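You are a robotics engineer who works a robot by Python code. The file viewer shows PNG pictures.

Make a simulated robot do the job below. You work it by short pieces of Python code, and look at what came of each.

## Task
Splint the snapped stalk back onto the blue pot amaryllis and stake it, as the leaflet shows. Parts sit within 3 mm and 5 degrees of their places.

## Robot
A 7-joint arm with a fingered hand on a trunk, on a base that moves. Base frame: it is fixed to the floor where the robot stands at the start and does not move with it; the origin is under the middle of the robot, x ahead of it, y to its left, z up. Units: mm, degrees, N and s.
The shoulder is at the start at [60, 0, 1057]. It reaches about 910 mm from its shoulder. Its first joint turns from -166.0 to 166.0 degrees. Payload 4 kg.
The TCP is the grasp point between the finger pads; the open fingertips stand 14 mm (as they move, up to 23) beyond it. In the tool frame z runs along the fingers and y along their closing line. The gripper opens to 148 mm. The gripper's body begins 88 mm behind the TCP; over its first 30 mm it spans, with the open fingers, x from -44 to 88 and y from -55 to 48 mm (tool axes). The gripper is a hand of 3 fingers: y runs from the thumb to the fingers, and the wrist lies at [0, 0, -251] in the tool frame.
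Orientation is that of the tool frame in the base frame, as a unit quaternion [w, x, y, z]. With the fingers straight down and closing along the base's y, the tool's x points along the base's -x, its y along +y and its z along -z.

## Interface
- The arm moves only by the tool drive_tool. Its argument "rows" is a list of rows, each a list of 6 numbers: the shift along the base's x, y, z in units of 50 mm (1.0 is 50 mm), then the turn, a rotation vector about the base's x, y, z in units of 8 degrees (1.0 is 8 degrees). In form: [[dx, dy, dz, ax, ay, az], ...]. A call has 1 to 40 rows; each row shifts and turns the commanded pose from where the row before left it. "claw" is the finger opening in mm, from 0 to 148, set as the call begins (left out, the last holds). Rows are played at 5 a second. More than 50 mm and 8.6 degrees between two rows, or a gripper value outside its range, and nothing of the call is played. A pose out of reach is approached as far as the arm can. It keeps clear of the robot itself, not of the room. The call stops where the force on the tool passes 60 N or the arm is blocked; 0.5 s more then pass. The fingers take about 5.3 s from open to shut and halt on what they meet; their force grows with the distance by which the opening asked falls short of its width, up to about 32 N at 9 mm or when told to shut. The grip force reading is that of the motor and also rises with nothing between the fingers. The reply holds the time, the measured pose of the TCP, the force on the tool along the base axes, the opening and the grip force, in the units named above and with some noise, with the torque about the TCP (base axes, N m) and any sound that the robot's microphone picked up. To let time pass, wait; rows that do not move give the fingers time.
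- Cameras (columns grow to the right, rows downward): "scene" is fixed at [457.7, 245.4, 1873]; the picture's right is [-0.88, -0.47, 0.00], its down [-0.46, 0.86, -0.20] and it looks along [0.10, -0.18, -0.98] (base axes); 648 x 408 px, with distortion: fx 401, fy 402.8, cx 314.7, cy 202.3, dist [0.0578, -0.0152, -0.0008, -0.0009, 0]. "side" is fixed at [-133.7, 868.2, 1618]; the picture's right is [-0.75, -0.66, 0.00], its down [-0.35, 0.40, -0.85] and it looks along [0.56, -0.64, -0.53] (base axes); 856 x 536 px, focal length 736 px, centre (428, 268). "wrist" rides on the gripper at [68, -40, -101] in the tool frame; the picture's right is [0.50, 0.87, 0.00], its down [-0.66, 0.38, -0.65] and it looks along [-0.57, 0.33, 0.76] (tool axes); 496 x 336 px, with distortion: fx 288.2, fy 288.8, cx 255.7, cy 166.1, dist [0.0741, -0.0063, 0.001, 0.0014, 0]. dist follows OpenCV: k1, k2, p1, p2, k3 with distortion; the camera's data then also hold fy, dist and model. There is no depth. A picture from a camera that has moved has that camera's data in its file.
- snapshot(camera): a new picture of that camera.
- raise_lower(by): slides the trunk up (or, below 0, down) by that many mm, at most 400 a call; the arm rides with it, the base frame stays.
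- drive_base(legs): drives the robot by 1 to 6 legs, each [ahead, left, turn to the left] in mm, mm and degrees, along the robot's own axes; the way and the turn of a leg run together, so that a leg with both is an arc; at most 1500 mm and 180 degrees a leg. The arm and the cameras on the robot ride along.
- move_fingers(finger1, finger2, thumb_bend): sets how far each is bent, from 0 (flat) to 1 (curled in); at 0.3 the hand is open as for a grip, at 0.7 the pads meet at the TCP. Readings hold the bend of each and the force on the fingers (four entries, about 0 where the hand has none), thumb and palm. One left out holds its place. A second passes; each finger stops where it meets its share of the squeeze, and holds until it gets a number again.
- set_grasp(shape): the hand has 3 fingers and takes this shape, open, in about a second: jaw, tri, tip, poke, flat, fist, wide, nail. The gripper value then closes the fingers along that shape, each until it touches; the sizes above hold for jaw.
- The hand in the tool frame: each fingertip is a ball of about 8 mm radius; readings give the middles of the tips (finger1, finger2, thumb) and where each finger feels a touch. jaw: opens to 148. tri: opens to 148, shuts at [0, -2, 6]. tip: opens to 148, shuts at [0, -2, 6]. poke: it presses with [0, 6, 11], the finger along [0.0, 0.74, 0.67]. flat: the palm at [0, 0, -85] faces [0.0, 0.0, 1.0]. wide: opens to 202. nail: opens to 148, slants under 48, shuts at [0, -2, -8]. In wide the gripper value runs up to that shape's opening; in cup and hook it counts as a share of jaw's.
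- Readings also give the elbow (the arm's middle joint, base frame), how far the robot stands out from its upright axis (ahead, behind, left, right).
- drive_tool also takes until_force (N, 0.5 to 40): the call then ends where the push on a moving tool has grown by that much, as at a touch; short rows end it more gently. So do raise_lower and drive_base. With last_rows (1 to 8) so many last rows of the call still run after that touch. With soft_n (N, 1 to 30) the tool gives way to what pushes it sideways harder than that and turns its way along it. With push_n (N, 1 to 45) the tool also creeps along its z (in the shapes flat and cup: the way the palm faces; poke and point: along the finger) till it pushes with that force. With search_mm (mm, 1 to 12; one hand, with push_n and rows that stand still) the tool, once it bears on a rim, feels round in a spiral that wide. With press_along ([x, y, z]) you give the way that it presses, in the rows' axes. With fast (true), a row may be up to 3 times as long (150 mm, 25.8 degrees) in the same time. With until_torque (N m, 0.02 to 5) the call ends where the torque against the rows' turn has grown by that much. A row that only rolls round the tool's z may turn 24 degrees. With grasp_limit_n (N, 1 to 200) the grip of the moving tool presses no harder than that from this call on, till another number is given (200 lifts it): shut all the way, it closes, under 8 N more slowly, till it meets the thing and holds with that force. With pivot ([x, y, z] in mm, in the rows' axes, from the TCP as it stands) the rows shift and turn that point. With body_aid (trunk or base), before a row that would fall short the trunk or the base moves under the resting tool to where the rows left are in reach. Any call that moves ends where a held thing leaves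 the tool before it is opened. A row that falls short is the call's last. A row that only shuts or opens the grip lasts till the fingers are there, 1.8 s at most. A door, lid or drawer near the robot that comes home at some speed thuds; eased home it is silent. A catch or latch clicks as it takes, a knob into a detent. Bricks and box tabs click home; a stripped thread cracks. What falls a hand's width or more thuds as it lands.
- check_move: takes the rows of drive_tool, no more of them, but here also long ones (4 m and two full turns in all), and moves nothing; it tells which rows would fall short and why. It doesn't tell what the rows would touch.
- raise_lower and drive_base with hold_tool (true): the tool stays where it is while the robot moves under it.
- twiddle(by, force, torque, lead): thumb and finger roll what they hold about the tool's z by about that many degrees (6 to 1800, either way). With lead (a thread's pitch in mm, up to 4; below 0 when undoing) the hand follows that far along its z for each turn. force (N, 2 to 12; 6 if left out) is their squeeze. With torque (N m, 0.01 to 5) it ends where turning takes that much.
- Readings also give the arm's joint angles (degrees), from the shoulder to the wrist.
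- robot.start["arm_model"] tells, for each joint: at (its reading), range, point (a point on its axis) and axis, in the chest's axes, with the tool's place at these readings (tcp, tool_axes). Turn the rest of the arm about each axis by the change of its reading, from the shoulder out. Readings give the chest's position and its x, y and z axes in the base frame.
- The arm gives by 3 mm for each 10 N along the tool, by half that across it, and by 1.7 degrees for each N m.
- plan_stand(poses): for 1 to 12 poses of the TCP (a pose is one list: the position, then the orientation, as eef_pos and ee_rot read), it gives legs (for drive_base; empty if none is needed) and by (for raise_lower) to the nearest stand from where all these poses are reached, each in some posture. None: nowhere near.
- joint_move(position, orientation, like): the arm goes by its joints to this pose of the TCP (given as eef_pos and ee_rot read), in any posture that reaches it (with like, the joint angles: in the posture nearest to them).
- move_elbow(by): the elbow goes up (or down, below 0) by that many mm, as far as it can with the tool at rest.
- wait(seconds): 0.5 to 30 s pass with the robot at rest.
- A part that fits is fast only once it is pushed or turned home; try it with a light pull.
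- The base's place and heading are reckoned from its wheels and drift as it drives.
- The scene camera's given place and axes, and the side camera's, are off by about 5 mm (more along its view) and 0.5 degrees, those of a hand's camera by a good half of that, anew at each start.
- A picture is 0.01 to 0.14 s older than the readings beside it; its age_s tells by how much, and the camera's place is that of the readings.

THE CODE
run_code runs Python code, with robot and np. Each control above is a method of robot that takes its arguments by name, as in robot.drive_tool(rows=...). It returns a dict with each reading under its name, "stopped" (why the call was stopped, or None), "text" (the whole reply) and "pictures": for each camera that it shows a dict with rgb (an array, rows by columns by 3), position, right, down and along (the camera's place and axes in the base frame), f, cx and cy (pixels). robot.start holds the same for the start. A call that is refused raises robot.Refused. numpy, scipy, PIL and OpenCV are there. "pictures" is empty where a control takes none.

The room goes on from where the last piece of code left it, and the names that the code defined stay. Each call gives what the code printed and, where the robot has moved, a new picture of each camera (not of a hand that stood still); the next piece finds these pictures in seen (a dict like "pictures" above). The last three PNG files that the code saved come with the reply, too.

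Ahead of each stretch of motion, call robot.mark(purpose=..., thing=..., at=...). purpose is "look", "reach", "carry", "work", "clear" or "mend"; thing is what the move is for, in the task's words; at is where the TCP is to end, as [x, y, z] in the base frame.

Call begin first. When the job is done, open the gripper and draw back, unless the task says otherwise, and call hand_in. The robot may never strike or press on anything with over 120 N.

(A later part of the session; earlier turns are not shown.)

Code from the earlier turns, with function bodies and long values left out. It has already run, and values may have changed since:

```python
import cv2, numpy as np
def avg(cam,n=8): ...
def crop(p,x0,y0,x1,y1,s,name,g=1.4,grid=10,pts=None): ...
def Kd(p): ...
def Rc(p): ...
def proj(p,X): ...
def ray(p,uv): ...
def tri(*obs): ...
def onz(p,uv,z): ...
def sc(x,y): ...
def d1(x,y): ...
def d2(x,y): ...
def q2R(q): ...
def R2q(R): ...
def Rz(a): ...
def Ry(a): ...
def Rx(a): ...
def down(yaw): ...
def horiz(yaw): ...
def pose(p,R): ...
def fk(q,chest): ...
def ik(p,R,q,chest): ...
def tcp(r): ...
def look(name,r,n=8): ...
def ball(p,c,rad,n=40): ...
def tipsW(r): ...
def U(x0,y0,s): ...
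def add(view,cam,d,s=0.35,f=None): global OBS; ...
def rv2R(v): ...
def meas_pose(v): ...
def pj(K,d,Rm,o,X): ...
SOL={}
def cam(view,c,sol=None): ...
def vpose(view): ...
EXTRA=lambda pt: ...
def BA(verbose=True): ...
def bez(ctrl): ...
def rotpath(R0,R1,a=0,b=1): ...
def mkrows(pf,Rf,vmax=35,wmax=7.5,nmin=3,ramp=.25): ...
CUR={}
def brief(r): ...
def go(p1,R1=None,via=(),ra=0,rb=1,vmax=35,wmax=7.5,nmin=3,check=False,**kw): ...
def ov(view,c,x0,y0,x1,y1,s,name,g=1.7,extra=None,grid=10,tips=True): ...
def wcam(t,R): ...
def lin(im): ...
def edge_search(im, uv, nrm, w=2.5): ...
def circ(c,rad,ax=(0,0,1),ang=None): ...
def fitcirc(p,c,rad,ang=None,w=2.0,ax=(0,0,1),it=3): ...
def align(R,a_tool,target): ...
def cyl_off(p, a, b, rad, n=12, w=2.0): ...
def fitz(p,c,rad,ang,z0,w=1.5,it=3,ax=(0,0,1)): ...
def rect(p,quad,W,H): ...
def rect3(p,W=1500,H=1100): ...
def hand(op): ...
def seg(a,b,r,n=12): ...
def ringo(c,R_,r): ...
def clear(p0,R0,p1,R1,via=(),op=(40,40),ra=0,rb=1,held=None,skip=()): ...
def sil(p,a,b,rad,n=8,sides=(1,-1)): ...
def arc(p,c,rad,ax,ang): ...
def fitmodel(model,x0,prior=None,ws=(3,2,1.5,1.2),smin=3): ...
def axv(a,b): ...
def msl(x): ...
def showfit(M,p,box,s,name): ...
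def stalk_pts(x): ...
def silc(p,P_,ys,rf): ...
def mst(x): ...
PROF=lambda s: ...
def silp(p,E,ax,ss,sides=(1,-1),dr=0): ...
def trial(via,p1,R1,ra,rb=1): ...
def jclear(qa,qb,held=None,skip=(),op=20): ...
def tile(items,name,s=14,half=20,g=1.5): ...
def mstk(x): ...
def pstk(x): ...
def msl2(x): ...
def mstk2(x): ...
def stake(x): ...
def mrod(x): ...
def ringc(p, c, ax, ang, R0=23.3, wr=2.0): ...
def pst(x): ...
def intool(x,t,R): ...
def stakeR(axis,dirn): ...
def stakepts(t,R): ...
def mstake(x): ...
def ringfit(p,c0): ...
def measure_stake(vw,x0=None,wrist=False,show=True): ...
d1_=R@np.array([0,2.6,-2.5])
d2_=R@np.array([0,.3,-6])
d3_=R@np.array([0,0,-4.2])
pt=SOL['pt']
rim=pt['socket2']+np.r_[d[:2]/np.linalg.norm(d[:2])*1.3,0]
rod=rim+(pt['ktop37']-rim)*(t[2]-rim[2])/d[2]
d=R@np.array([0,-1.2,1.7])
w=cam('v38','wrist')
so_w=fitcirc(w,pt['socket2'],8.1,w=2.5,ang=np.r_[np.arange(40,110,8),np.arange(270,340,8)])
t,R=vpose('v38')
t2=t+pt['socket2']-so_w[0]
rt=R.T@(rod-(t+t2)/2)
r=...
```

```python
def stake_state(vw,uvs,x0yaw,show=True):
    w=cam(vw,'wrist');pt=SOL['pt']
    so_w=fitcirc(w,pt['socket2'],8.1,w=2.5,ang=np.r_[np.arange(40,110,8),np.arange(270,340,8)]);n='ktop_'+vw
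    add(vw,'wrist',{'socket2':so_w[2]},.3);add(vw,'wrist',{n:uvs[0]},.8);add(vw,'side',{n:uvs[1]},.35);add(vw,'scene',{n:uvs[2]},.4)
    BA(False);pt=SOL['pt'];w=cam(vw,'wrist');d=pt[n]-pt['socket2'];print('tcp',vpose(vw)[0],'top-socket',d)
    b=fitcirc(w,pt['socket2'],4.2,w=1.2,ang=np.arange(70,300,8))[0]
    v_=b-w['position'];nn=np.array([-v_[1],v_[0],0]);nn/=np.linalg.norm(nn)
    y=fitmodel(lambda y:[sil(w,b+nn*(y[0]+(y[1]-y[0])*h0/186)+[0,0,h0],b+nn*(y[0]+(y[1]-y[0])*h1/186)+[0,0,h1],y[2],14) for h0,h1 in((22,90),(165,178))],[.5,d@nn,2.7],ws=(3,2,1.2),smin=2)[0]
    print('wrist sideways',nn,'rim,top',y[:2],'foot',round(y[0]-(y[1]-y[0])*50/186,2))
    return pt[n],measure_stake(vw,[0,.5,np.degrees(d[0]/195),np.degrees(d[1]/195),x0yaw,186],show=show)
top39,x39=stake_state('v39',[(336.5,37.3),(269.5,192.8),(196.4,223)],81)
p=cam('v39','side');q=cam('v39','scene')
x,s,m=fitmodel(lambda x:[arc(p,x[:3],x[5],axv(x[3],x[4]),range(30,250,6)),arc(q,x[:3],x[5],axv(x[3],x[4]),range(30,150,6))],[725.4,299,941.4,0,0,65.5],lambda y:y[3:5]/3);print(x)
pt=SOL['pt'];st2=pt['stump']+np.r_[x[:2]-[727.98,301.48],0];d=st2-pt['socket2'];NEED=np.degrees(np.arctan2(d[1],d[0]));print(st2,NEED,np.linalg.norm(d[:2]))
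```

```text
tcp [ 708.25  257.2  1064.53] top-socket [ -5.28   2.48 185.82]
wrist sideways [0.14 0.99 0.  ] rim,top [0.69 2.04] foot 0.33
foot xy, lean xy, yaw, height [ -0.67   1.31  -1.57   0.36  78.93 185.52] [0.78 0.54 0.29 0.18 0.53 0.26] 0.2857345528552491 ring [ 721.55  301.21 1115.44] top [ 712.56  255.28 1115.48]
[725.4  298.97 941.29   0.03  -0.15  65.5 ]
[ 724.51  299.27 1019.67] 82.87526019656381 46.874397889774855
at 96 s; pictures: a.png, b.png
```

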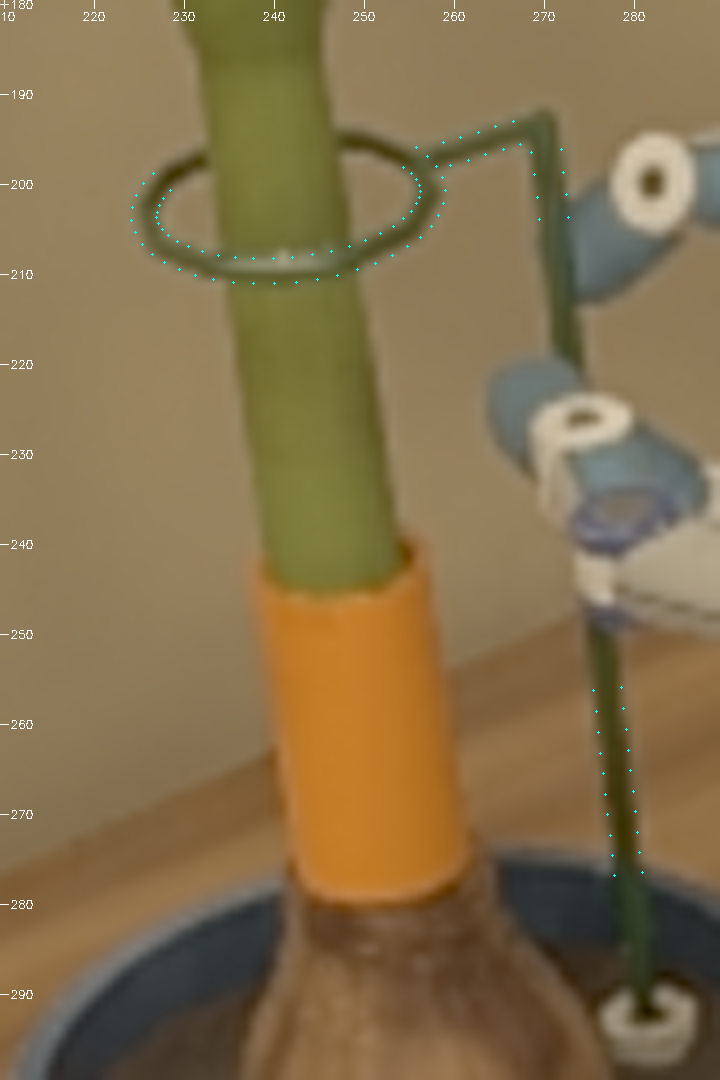

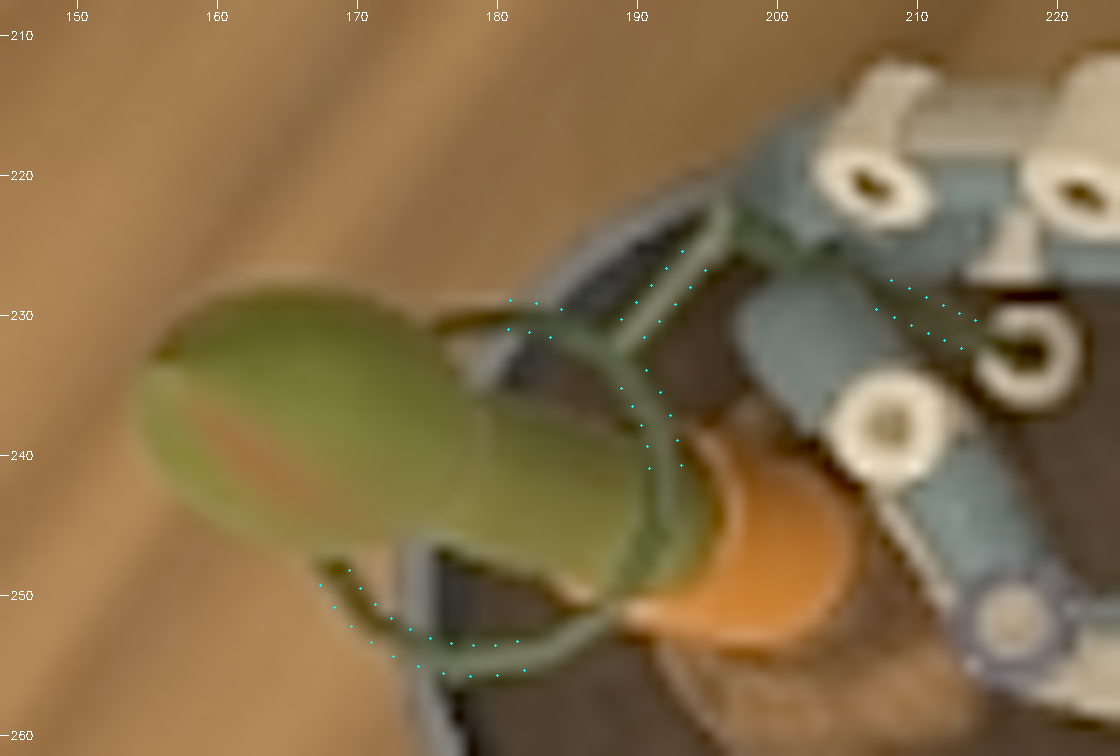

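```python
t,R=vpose('v39');g=np.r_[pt['socket2'][:2]+[-4.2,2.05],t[2]];gT=R.T@(g-t);print(gT)
R1=Rz(4.5)@Rx(1.0)@Ry(1.4)@R;p1=np.r_[pt['socket2'][:2]+[-.55,-.1],t[2]+3]-R1@gT
CUR['p'],CUR['R']=t.copy(),R.copy()
robot.mark(purpose='mend',thing='ring stake, set upright',at=list(map(float,p1)))
r=go(p1,R1,via=[t+[0,0,3]],vmax=2.5,wmax=2,nmin=4,ra=.2)
robot.snapshot(camera='side')
v=look('v40',r)
t,R=vpose('v40');X=t+R@(vpose('v39')[1].T@(top39-vpose('v39')[0]));print(t,p1,X-pt['socket2'])
sd=cam('v40','side');s0=cam('v40','scene');w=cam('v40','wrist')
tile([(p,proj(p,Y)[0]) for Y in(X,pt['socket2']) for p in(w,sd,s0)],'a.png',s=14,half=16)
print([proj(p,X)[0] for p in(w,sd,s0)])
```

```text
[-0.06  3.82  5.49]
stopped: None
   clock: 97.1
   eef_pos: [712.4, 256.4, 1068.8]
   ee_rot: [-0.115, 0.702, 0.108, 0.695]
   contact_force: [0.2, -0.7, -1.2]
   ft_torque: [-0.05, -0.01, 0.01]
   grip_width: 11.7
   grip_force: 7.2
   shape: fingers
   bend: [0.62, 0.62, 0.7]
   finger forces: [2.5, 5.1, 0.1, 0.0, 7.3, 0.0]
   fingertips: [[21.6, 10.4, 7.0], [-20.3, 10.9, 7.2], [0.4, -5.9, 5.4]]
   touch: [[20.4, 4.4, 6.2], [-20.3, 5.6, 5.7], [-0.7, -0.5, 6.1]]
   joint angles: [18.4, 39.4, 8.7, 130.2, -30.2, -77.5, 91.3]
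   elbow: [372.2, 166.1, 1381.0]
   joints allow a turn about the tool's z of: [200.0, -360.0]
   trunk travel left (down, up): [-578.0, 12.0]
   chest position: [84.3, 239.6, 1143.1]
[ 711.67  256.59 1068.25] [ 711.74  254.55 1067.72] [ -0.73   1.37 189.39]
[array([336.74,  37.27]), array([267.96, 189.8 ]), array([193.88, 221.16])]
at 97 s; pictures: scene, wrist, side, a.png
```

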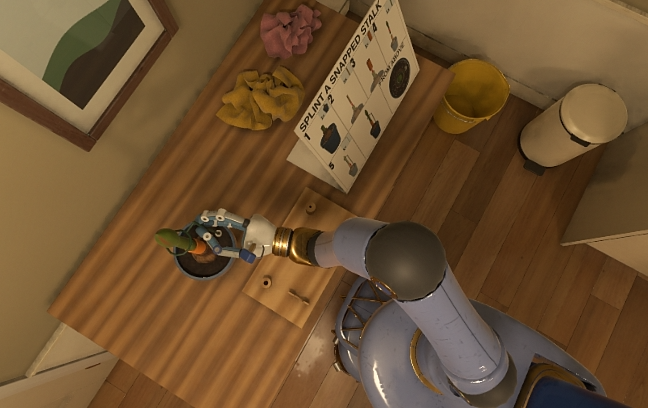

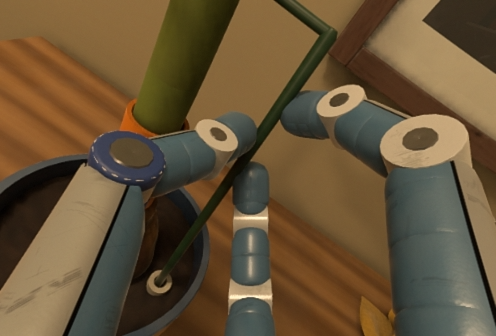

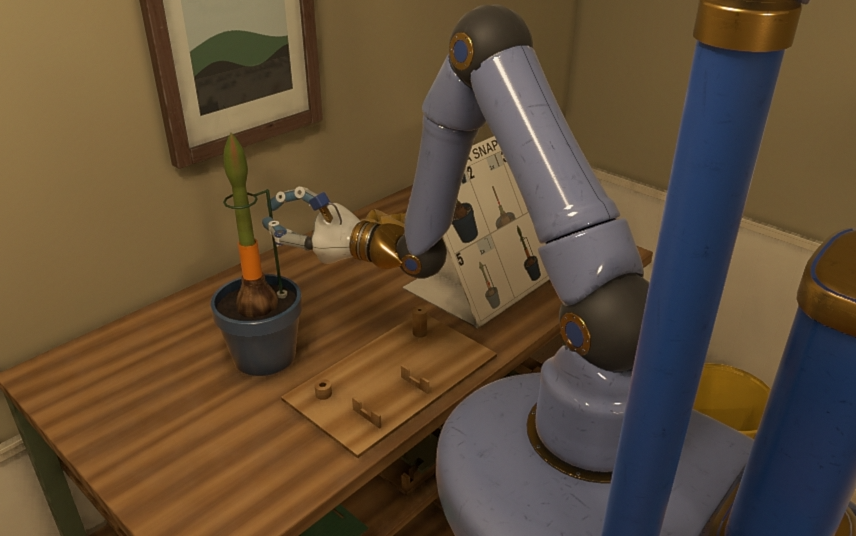

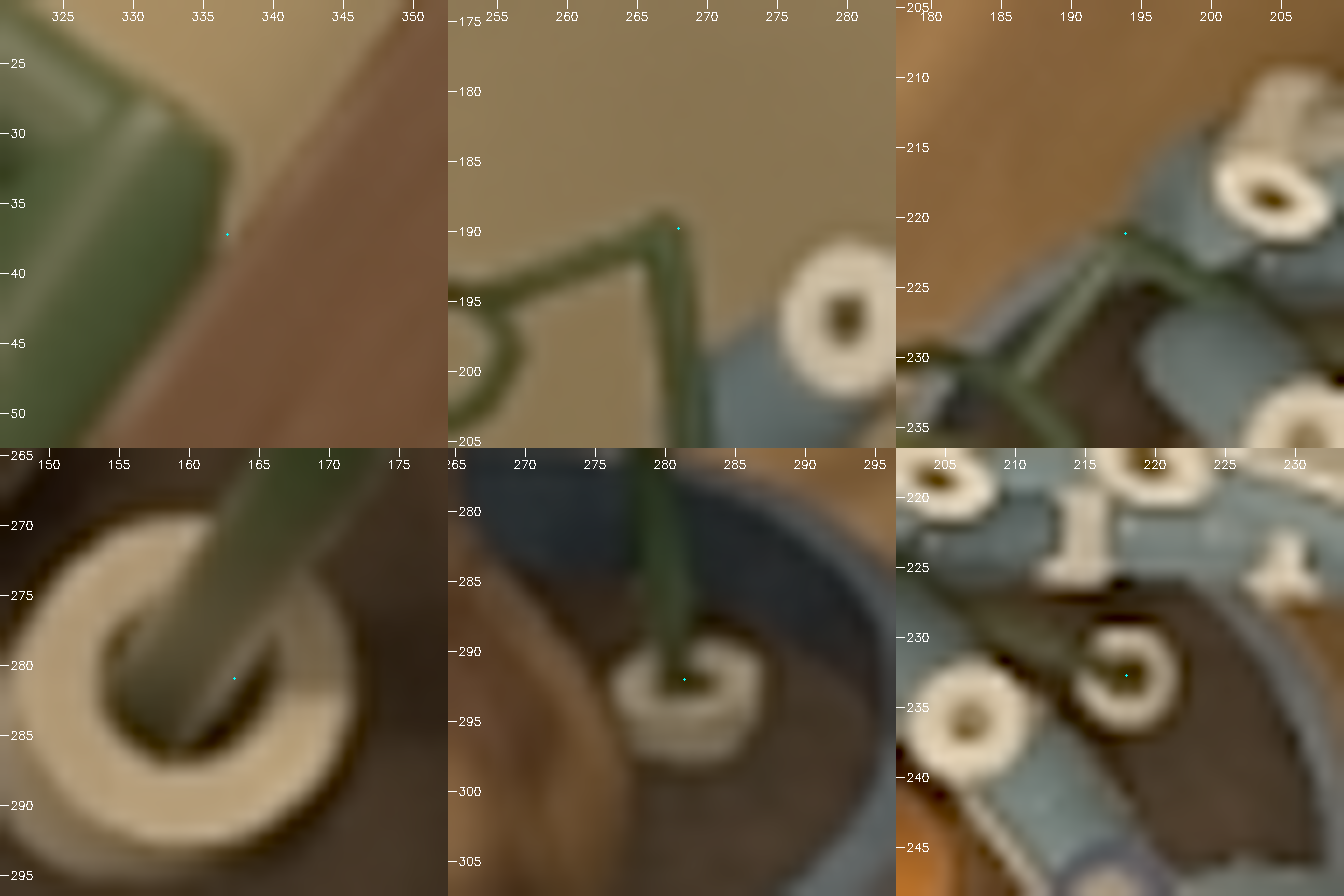

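```python
add('v40','wrist',{'socket2':(159.7,281.1)},.3);BA(False)
top40,x40=stake_state('v40',[(331,32.8),(267.1,190),(193.5,222)],83)
print(SOL['dp']['v40'])
for k in('v39','v40'):
    p=cam(k,'side');q=cam(k,'scene')
    print(fitmodel(lambda x:[arc(p,x[:3],x[5],axv(x[3],x[4]),range(30,250,6)),arc(q,x[:3],x[5],axv(x[3],x[4]),range(30,150,6))],[725.4,299,941.4,0,0,65.5],lambda y:y[3:5]/3)[0],fitcirc(q,[718.5,253,930],8.3,w=1.2,ang=np.arange(40,320,8))[0])
```

```text
tcp [ 712.33  255.4  1068.46] top-socket [ -0.33   2.43 189.17]
wrist sideways [0.05 1.   0.  ] rim,top [0.77 2.09] foot 0.41
foot xy, lean xy, yaw, height [ -0.17   1.4    0.17   0.36  84.29 188.6 ] [0.6  0.39 0.25 0.13 0.53 0.25] 0.22933076082447515 ring [ 723.38  301.94 1118.33] top [ 718.72  255.37 1118.63]
[ 0.65 -1.19  0.21 -0.08 -0.03 -0.  ]
[725.36 299.   941.31   0.03  -0.14  65.51] [718.46 252.95 930.  ]
[725.32 299.02 941.35   0.04  -0.19  65.49] [718.48 252.91 930.  ]
at 97 s; pictures: a.png, b.png
```

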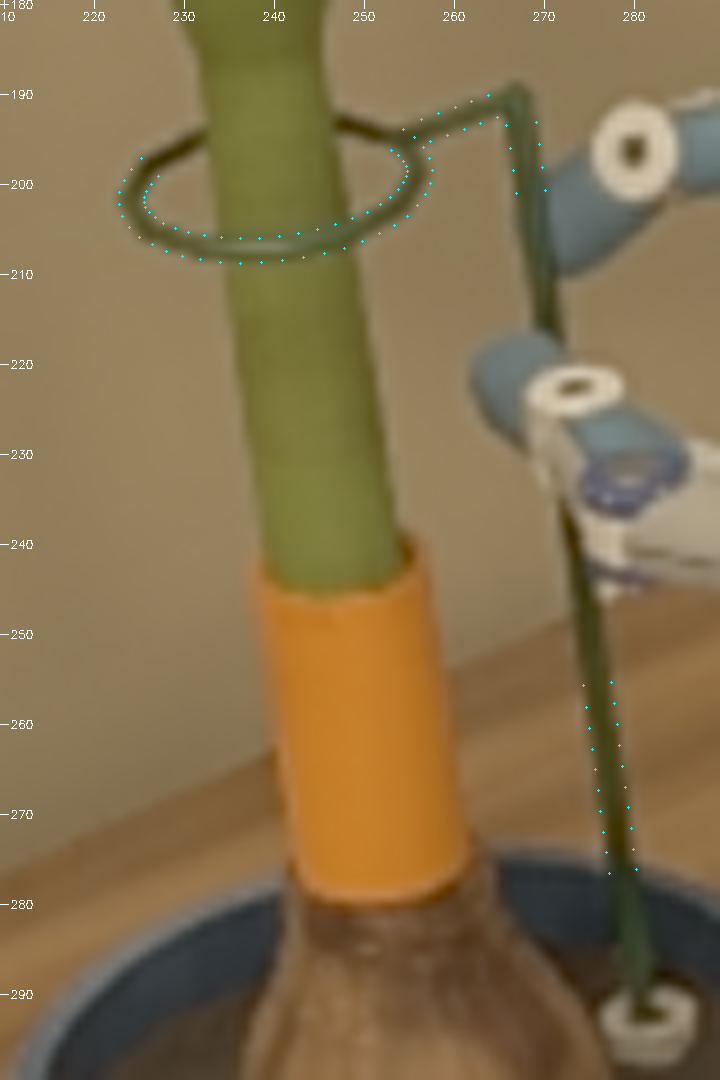

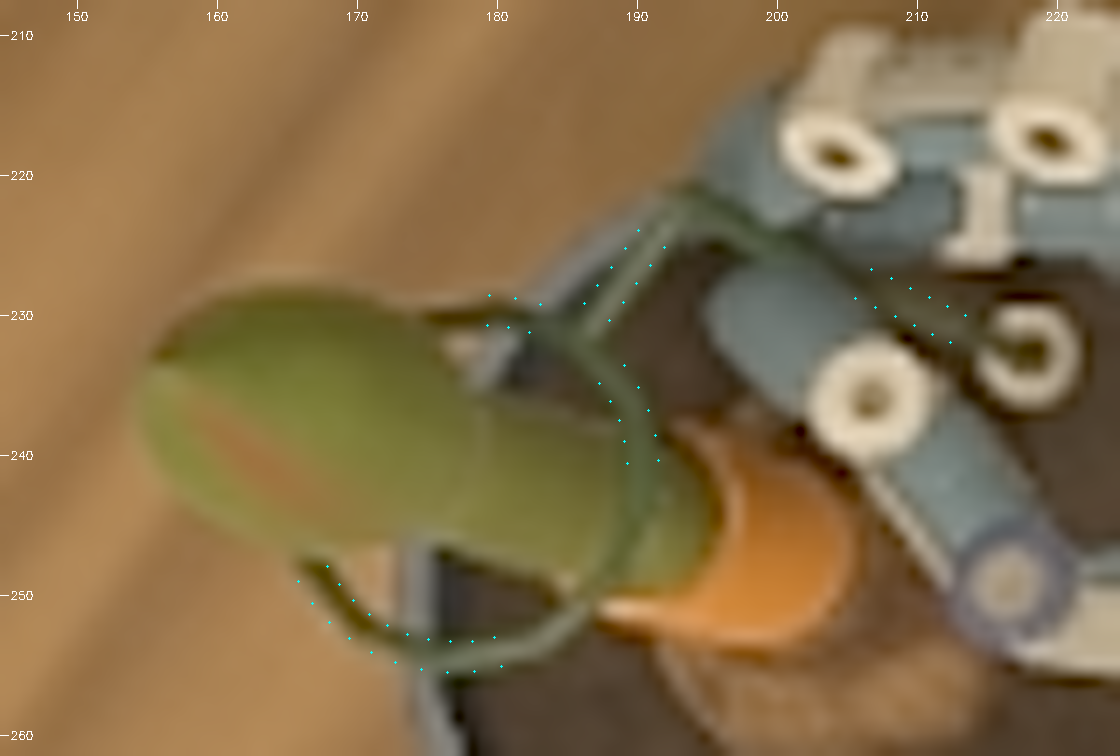

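```python
t,R=vpose('v40')
robot.mark(purpose='work',thing='ring stake into its socket',at=list(map(float,t+[-.2,-2,-3.5])))
rows=[[-.2/50,-2/50,-.3/50,.2/8,0,0]]+[[0,0,-1/50,0,0,0]]*7
r=robot.drive_tool(rows=rows,until_force=2.5);brief(r)
robot.snapshot(camera='side')
v=look('v41',r)
t1,R1_=vpose('v41');X=t1+R1_@(R.T@(top40-t));print(t1,X-pt['socket2'])
sd=cam('v41','side');s0=cam('v41','scene');w=cam('v41','wrist')
tile([(p,proj(p,Y)[0]) for Y in(X,pt['socket2']) for p in(w,sd,s0)],'a.png',s=14,half=16)
print([proj(p,X)[0] for p in(w,sd,s0)])
```

```text
stopped: stopped in row 7: the force on the tool changed by as much as was asked; the commanded pose now lies on the row's line, as far along as the tool got
   clock: 99.1
   eef_pos: [712.6, 252.4, 1064.4]
   ee_rot: [-0.114, 0.702, 0.106, 0.695]
   contact_force: [0.9, -0.4, 1.6]
   ft_torque: [-0.03, 0.01, 0.01]
   grip_width: 11.7
   grip_force: 7.0
   shape: fingers
   bend: [0.62, 0.62, 0.7]
   finger forces: [3.0, 4.8, 0.0, 0.0, 7.3, 0.1]
   fingertips: [[21.6, 10.4, 7.0], [-20.3, 10.9, 7.2], [0.5, -7.1, 6.2]]
   touch: [[20.8, 4.3, 6.4], [-20.1, 4.2, 7.1], [-0.2, -0.4, 5.4]]
   joint angles: [18.7, 40.3, 8.5, 129.9, -30.7, -78.0, 91.2]
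   elbow: [378.1, 168.0, 1378.5]
   joints allow a turn about the tool's z of: [200.0, -360.0]
   trunk travel left (down, up): [-579.0, 11.0]
   chest position: [84.2, 239.5, 1143.1]
   stopped in row 7: the force on the tool changed by as much as was asked; the commanded pose now lies on the row's line, as far along as the tool got
[ 712.58  253.13 1064.8 ] [ -0.57   0.34 186.07]
[array([330.71,  32.7 ]), array([268.69, 191.49]), array([194.62, 220.87])]
at 99 s; pictures: scene, wrist, side, a.png
```

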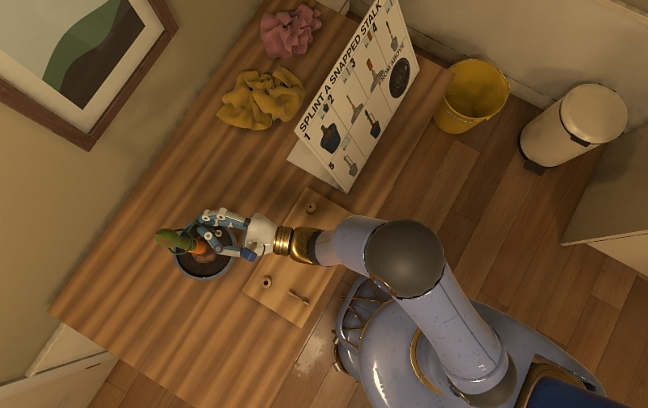

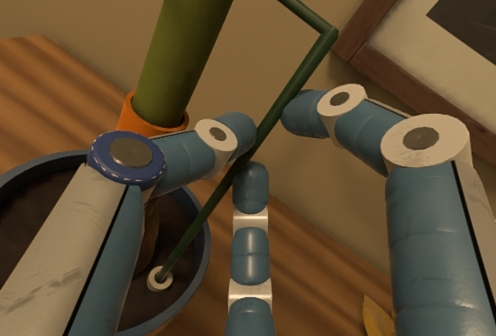

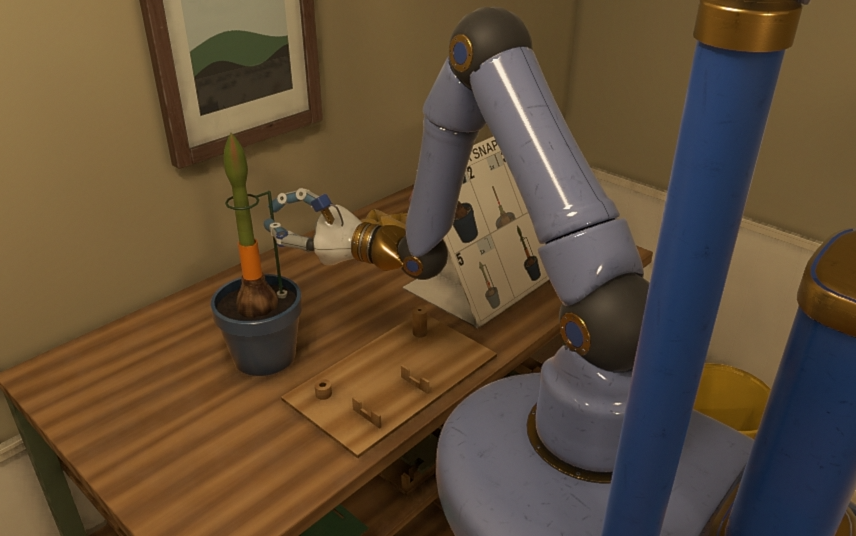

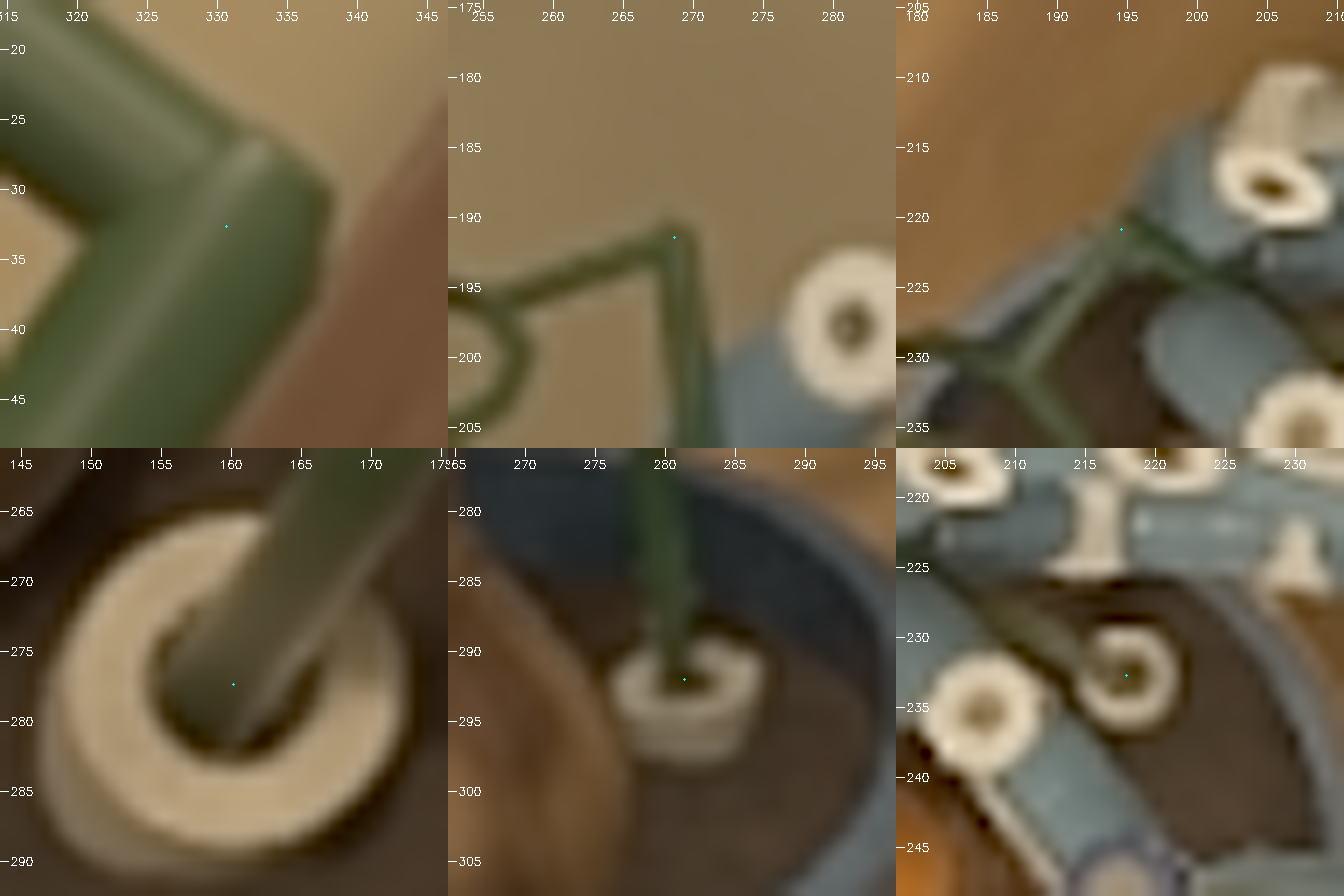

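```python
top41,x41=stake_state('v41',[(332,31.3),(268.5,191.6),(194.9,221.1)],84,show=False)
t,R=vpose('v41')
robot.mark(purpose='clear',thing='ring stake',at=list(map(float,t)))
r=robot.move_fingers(finger1=0.54,finger2=0.54,thumb_bend=0.65);brief(r)
robot.snapshot(camera='side');robot.snapshot(camera='side')
v=look('v42',r)
sd=cam('v42','side');s0=cam('v42','scene');w=cam('v42','wrist')
tile([(p,proj(p,Y)[0]) for Y in(top41,pt['socket2']) for p in(w,sd,s0)],'a.png',s=14,half=16)
print([proj(p,top41)[0] for p in(w,sd,s0)])
```

```text
tcp [ 712.35  253.42 1064.52] top-socket [ -0.55   0.28 185.76]
wrist sideways [0.03 1.   0.  ] rim,top [0.62 0.1 ] foot 0.76
foot xy, lean xy, yaw, height [  0.21   1.    -0.07  -0.25  84.64 185.47] [0.67 0.46 0.26 0.15 0.5  0.24] 0.21101015169266055 ring [ 722.68  299.58 1115.72] top [ 718.31  252.99 1115.51]
stopped: None
   clock: 100.0
   eef_pos: [712.7, 252.4, 1064.0]
   ee_rot: [-0.116, 0.702, 0.107, 0.694]
   contact_force: [0.1, 0.4, -0.5]
   mean force: [-0.13, -0.13, 0.39]
   ft_torque: [0.01, -0.01, 0.05]
   grip_width: 32.6
   grip_force: 0.1
   shape: fingers
   bend: [0.54, 0.54, 0.65]
   finger forces: [0.0, 0.0, 0.1, 0.2, 0.0, 0.1]
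   fingertips: [[32.0, 17.7, 6.4], [-31.9, 18.1, 5.6], [1.3, -16.6, 5.2]]
   joint angles: [18.7, 40.3, 8.5, 129.9, -30.7, -78.0, 91.2]
   elbow: [375.9, 166.1, 1377.5]
   trunk travel left (down, up): [-579.0, 11.0]
   chest position: [84.3, 239.5, 1143.1]
[array([331.28,  30.59]), array([268.69, 191.5 ]), array([194.71, 221.09])]
at 100 s; pictures: scene, wrist, side, a.png
```

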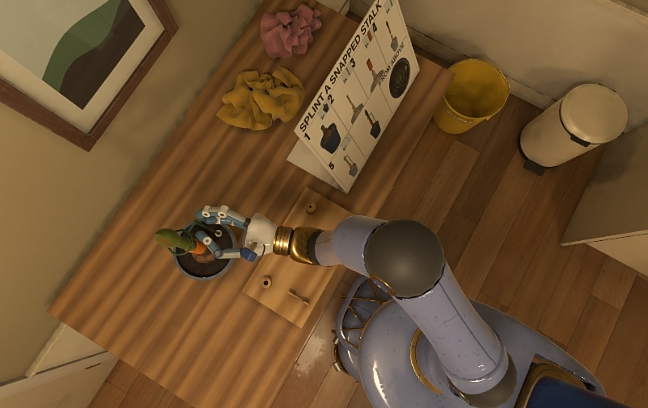

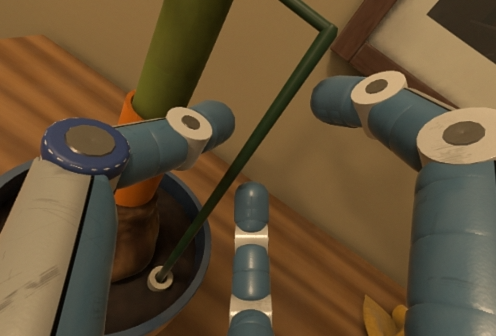

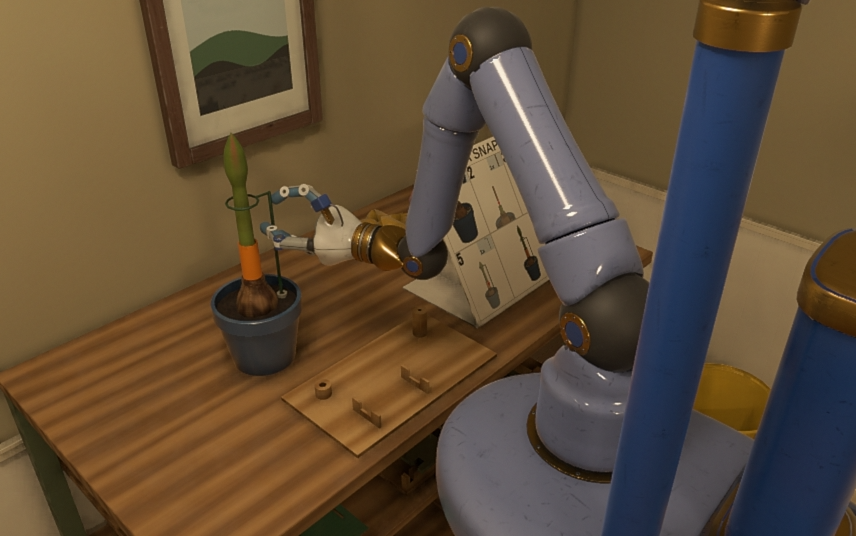

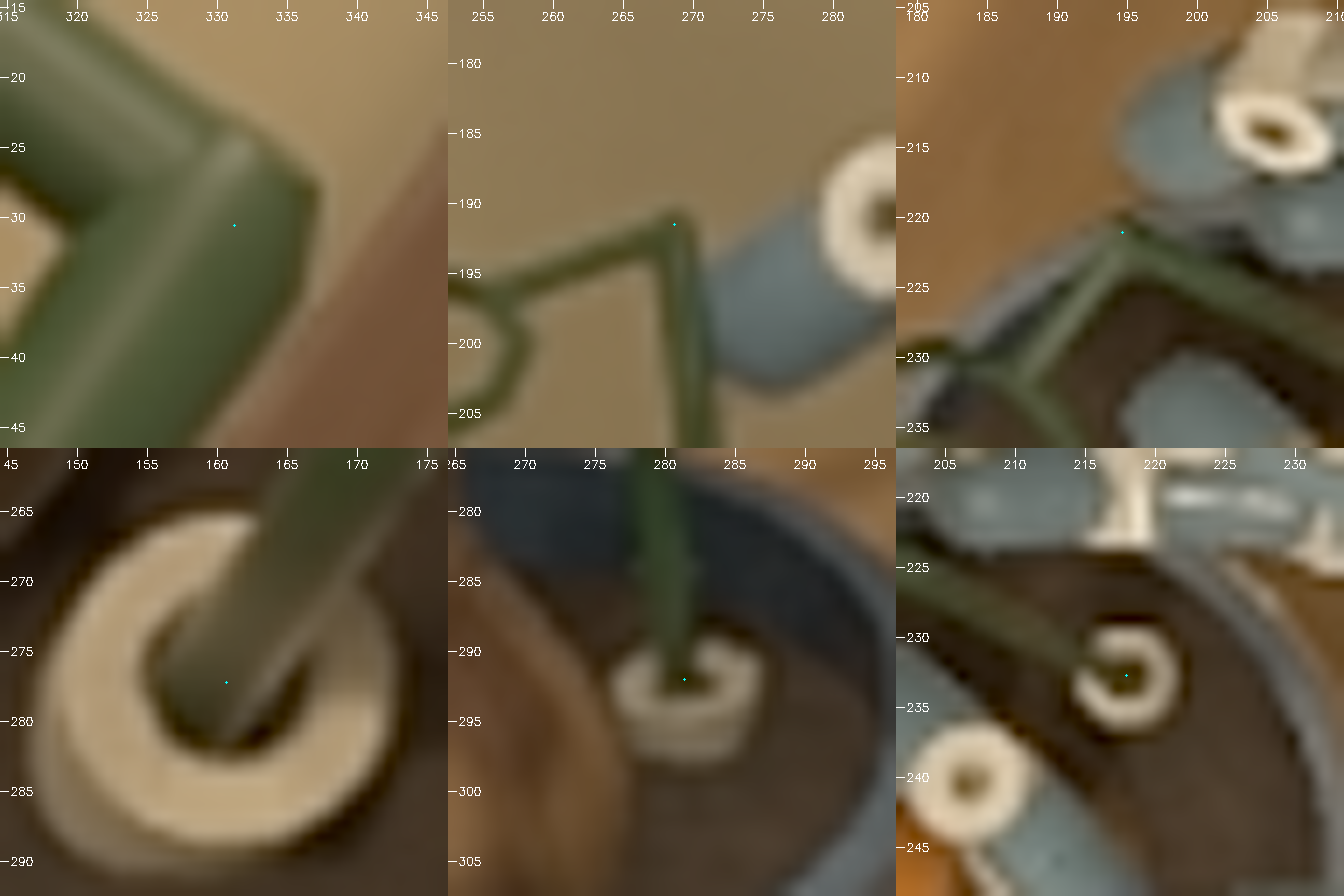

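```python
p,R=vpose('v42')
print(p,R, CUR)
CUR['p'],CUR['R']=p.copy(),R.copy()
z=R[:,2]
print(z)
pa=p-50*z
print(pa)
print(go(pa,check=True))
print(go(np.array([620,205,1100.]),via=(p-60*z,p-75*z),check=True))
```

```text
[ 712.7   253.17 1064.4 ] [[ 0.01  0.31  0.95]
 [-0.01 -0.95  0.31]
 [ 1.   -0.02 -0.01]] {'p': array([ 711.74,  254.55, 1067.72]), 'R': array([[ 0.02,  0.31,  0.95],
       [-0.01, -0.95,  0.31],
       [ 1.  , -0.01, -0.02]])}
[ 0.95  0.31 -0.01]
[ 665.18  237.63 1064.87]
3 every row is in reach
fingertips at the last pose, as now bent (base frame): [[677.0, 222.0, 1096.0], [676.0, 223.0, 1032.0], [666.0, 256.0, 1065.0]]
None
5 every row is in reach
fingertips at the last pose, as now bent (base frame): [[632.0, 189.0, 1132.0], [631.0, 190.0, 1068.0], [621.0, 223.0, 1100.0]]
None
at 100 s; pictures: scene, wrist, side
```

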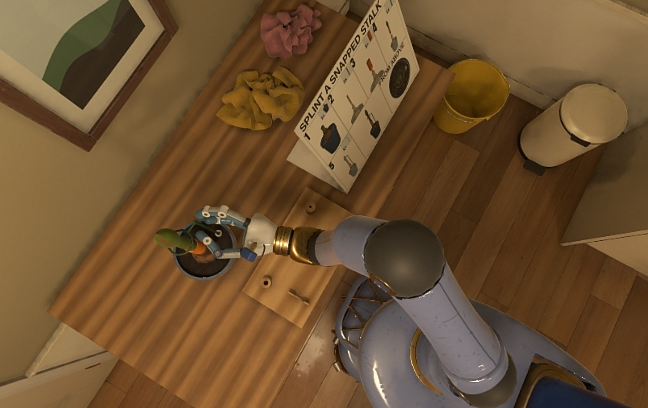

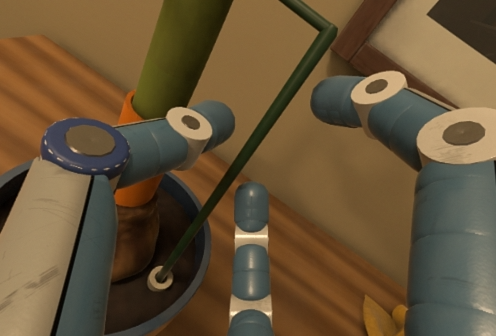

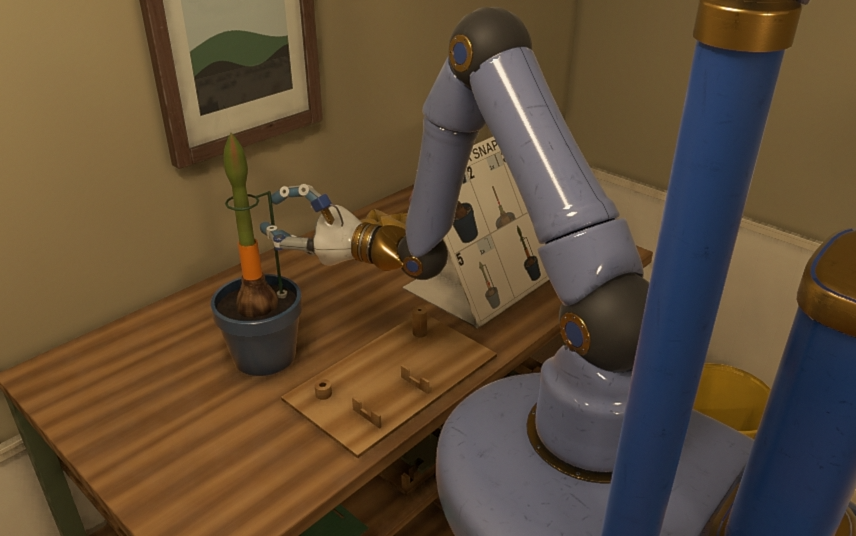

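```python
pe=np.array([620,205,1095.])
robot.mark(purpose='clear',thing='ring stake',at=pe.tolist())
r=go(p-55*z,vmax=22)
print(r['text'])
```

```text
stopped: None
   clock: 101.3
   eef_pos: [661.4, 234.1, 1064.7]
   ee_rot: [-0.115, 0.703, 0.106, 0.694]
   contact_force: [1.0, 0.1, 0.0]
   ft_torque: [0.01, 0.0, -0.03]
   grip_width: 33.2
   grip_force: 0.1
   shape: fingers
   bend: [0.54, 0.54, 0.65]
   finger forces: [0.1, 0.1, 0.0, 0.0, 0.1, 0.1]
   fingertips: [[32.0, 17.7, 6.4], [-32.2, 19.0, 6.3], [1.3, -16.6, 5.2]]
   joint angles: [22.4, 37.9, 6.5, 138.8, -35.3, -84.4, 89.5]
   elbow: [363.1, 153.9, 1386.1]
   joints allow a turn about the tool's z of: [200.0, -360.0]
   trunk travel left (down, up): [-579.0, 11.0]
   chest position: [84.4, 239.5, 1143.1]
clock: 101.3
eef_pos: [661.4, 234.1, 1064.7]
ee_rot: [-0.115, 0.703, 0.106, 0.694]
contact_force: [1.0, 0.1, 0.0]
ft_torque: [0.01, 0.0, -0.03]
grip_width: 33.2
grip_force: 0.1
shape: fingers
bend: [0.54, 0.54, 0.65]
finger forces: [0.1, 0.1, 0.0, 0.0, 0.1, 0.1]
fingertips: [[32.0, 17.7, 6.4], [-32.2, 19.0, 6.3], [1.3, -16.6, 5.2]]
joint angles: [22.4, 37.9, 6.5, 138.8, -35.3, -84.4, 89.5]
elbow: [363.1, 153.9, 1386.1]
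joints allow a turn about the tool's z of: [200.0, -360.0]
trunk travel left (down, up): [-579.0, 11.0]
robot x, y, heading: [82.8, 236.7, 0.1]
stands out: [602.0, 336.0, 342.0, 325.0]
chest position: [84.4, 239.5, 1143.1]
chest axes: [[1.0, 0.0017, -0.0001], [-0.0017, 1.0, -0.0001], [0.0001, 0.0001, 1.0]]
at 101 s; pictures: scene, wrist, side
```

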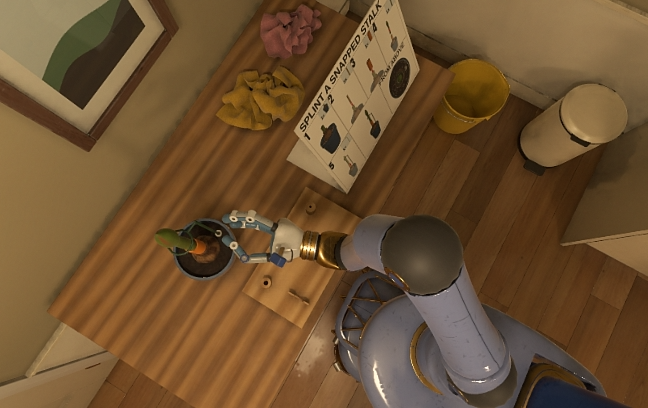

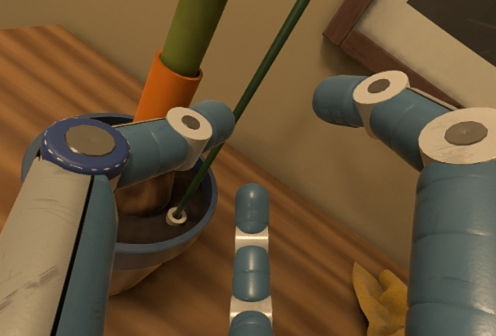

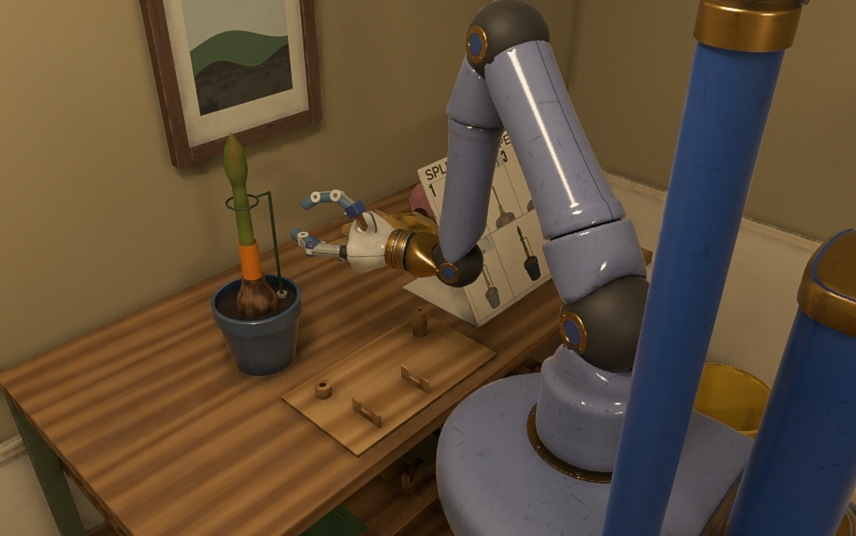

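```python
look('v43',r)
print(measure_stake('v43',[0,.8,0,0,84,186]))
print(go(pe,via=(CUR['p']-20*z,),check=True))
```

```text
foot xy, lean xy, yaw, height [  0.21   0.91  -0.36   0.04  84.49 185.61] [0.55 0.35 0.22 0.12 0.5  0.24] 0.1971746653462067 ring [ 721.86  300.43 1115.64] top [ 717.36  253.85 1115.64]
[  0.21   0.91  -0.36   0.04  84.49 185.61]
3 every row is in reach
fingertips at the last pose, as now bent (base frame): [[632.0, 189.0, 1127.0], [631.0, 189.0, 1063.0], [621.0, 223.0, 1095.0]]
None
at 101 s; pictures: scene, wrist, side, a.png, b.png
```

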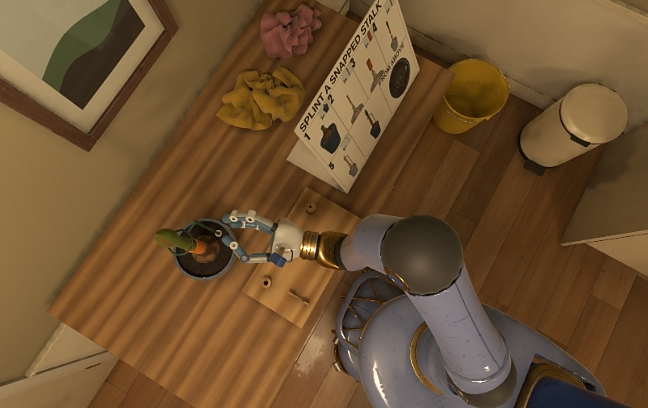

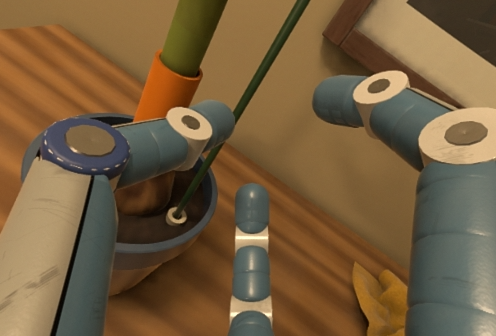

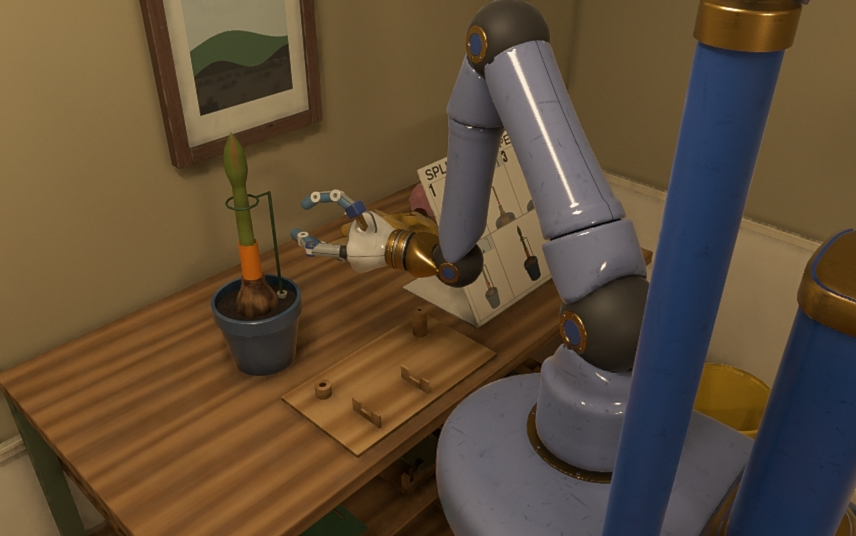

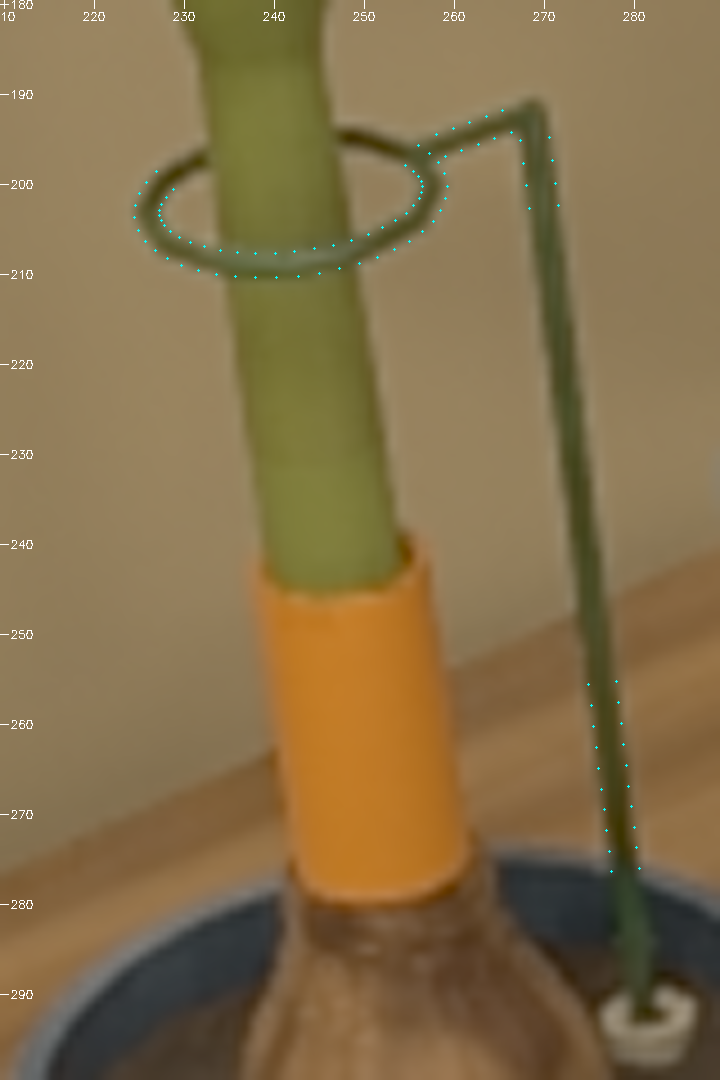

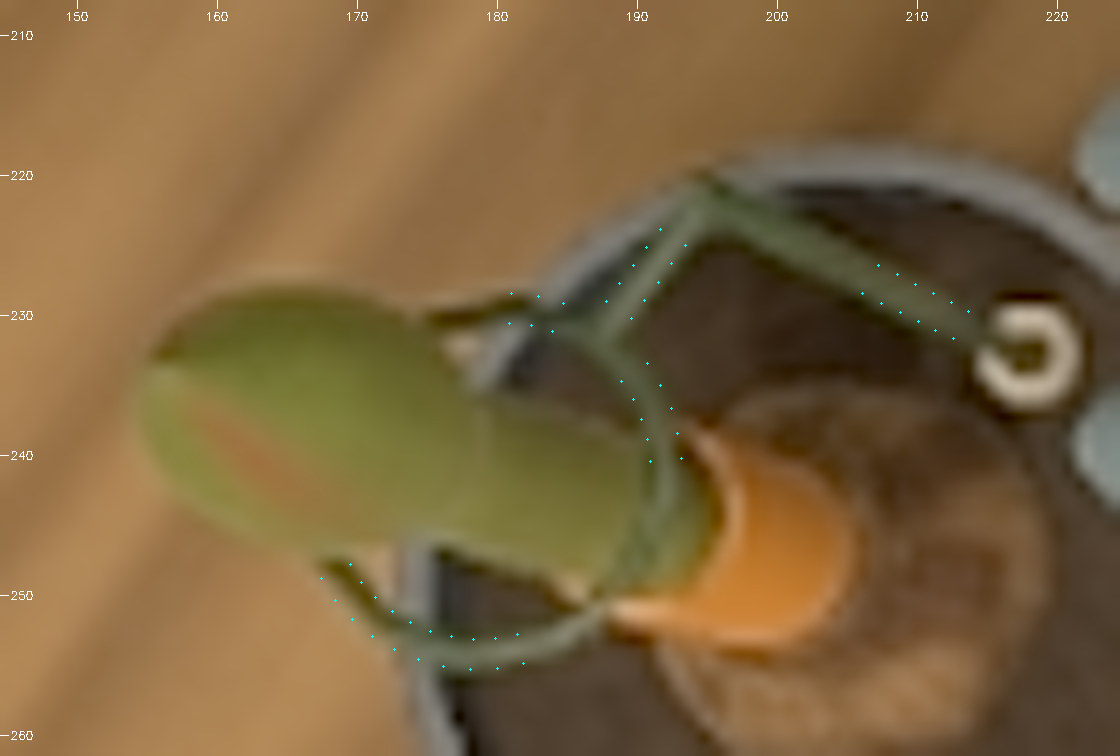

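```python
robot.mark(purpose='clear',thing='ring stake',at=pe.tolist())
r=go(pe,via=(CUR['p']-20*z,),vmax=14,claw=110)
look('v44',r)
for v in ('v42','v43','v44'):
    print(v, measure_stake(v,[0,.8,0,0,84,186]))
```

```text
stopped: None
   clock: 102.7
   eef_pos: [619.6, 205.3, 1093.9]
   ee_rot: [-0.116, 0.703, 0.106, 0.694]
   contact_force: [0.0, 0.8, -0.7]
   ft_torque: [0.01, 0.02, 0.01]
   grip_width: 109.0
   grip_force: 0.0
   shape: jaw
   bend: [0.4, 0.4, 0.41]
   finger forces: [0.1, 0.0, 0.0, 0.1, 0.0, 0.0]
   fingertips: [[54.0, 31.5, 5.8], [-53.9, 32.2, 6.4], [0.5, -61.8, 6.4]]
   joint angles: [27.9, 30.2, 2.9, 145.3, -43.5, -85.1, 92.9]
   elbow: [320.9, 144.1, 1417.3]
   joints allow a turn about the tool's z of: [210.0, -310.0]
   trunk travel left (down, up): [-579.0, 11.0]
   chest position: [84.3, 239.5, 1143.1]
foot xy, lean xy, yaw, height [  0.22   0.91  -0.34   0.03  84.35 185.49] [0.57 0.37 0.23 0.13 0.51 0.24] 0.2029303885144252 ring [ 722.02  300.38 1115.53] top [ 717.41  253.81 1115.53]
v42 [  0.22   0.91  -0.34   0.03  84.35 185.49]
foot xy, lean xy, yaw, height [  0.21   0.91  -0.36   0.04  84.49 185.61] [0.55 0.35 0.22 0.12 0.5  0.24] 0.1971746653462067 ring [ 721.86  300.43 1115.64] top [ 717.36  253.85 1115.64]
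v43 [  0.21   0.91  -0.36   0.04  84.49 185.61]
foot xy, lean xy, yaw, height [  0.22   0.94  -0.35   0.03  84.49 185.57] [0.55 0.34 0.22 0.12 0.5  0.24] 0.20416790954690023 ring [ 721.9   300.41 1115.61] top [ 717.41  253.83 1115.61]
v44 [  0.22   0.94  -0.35   0.03  84.49 185.57]
at 103 s; pictures: scene, wrist, side, a.png, b.png
```

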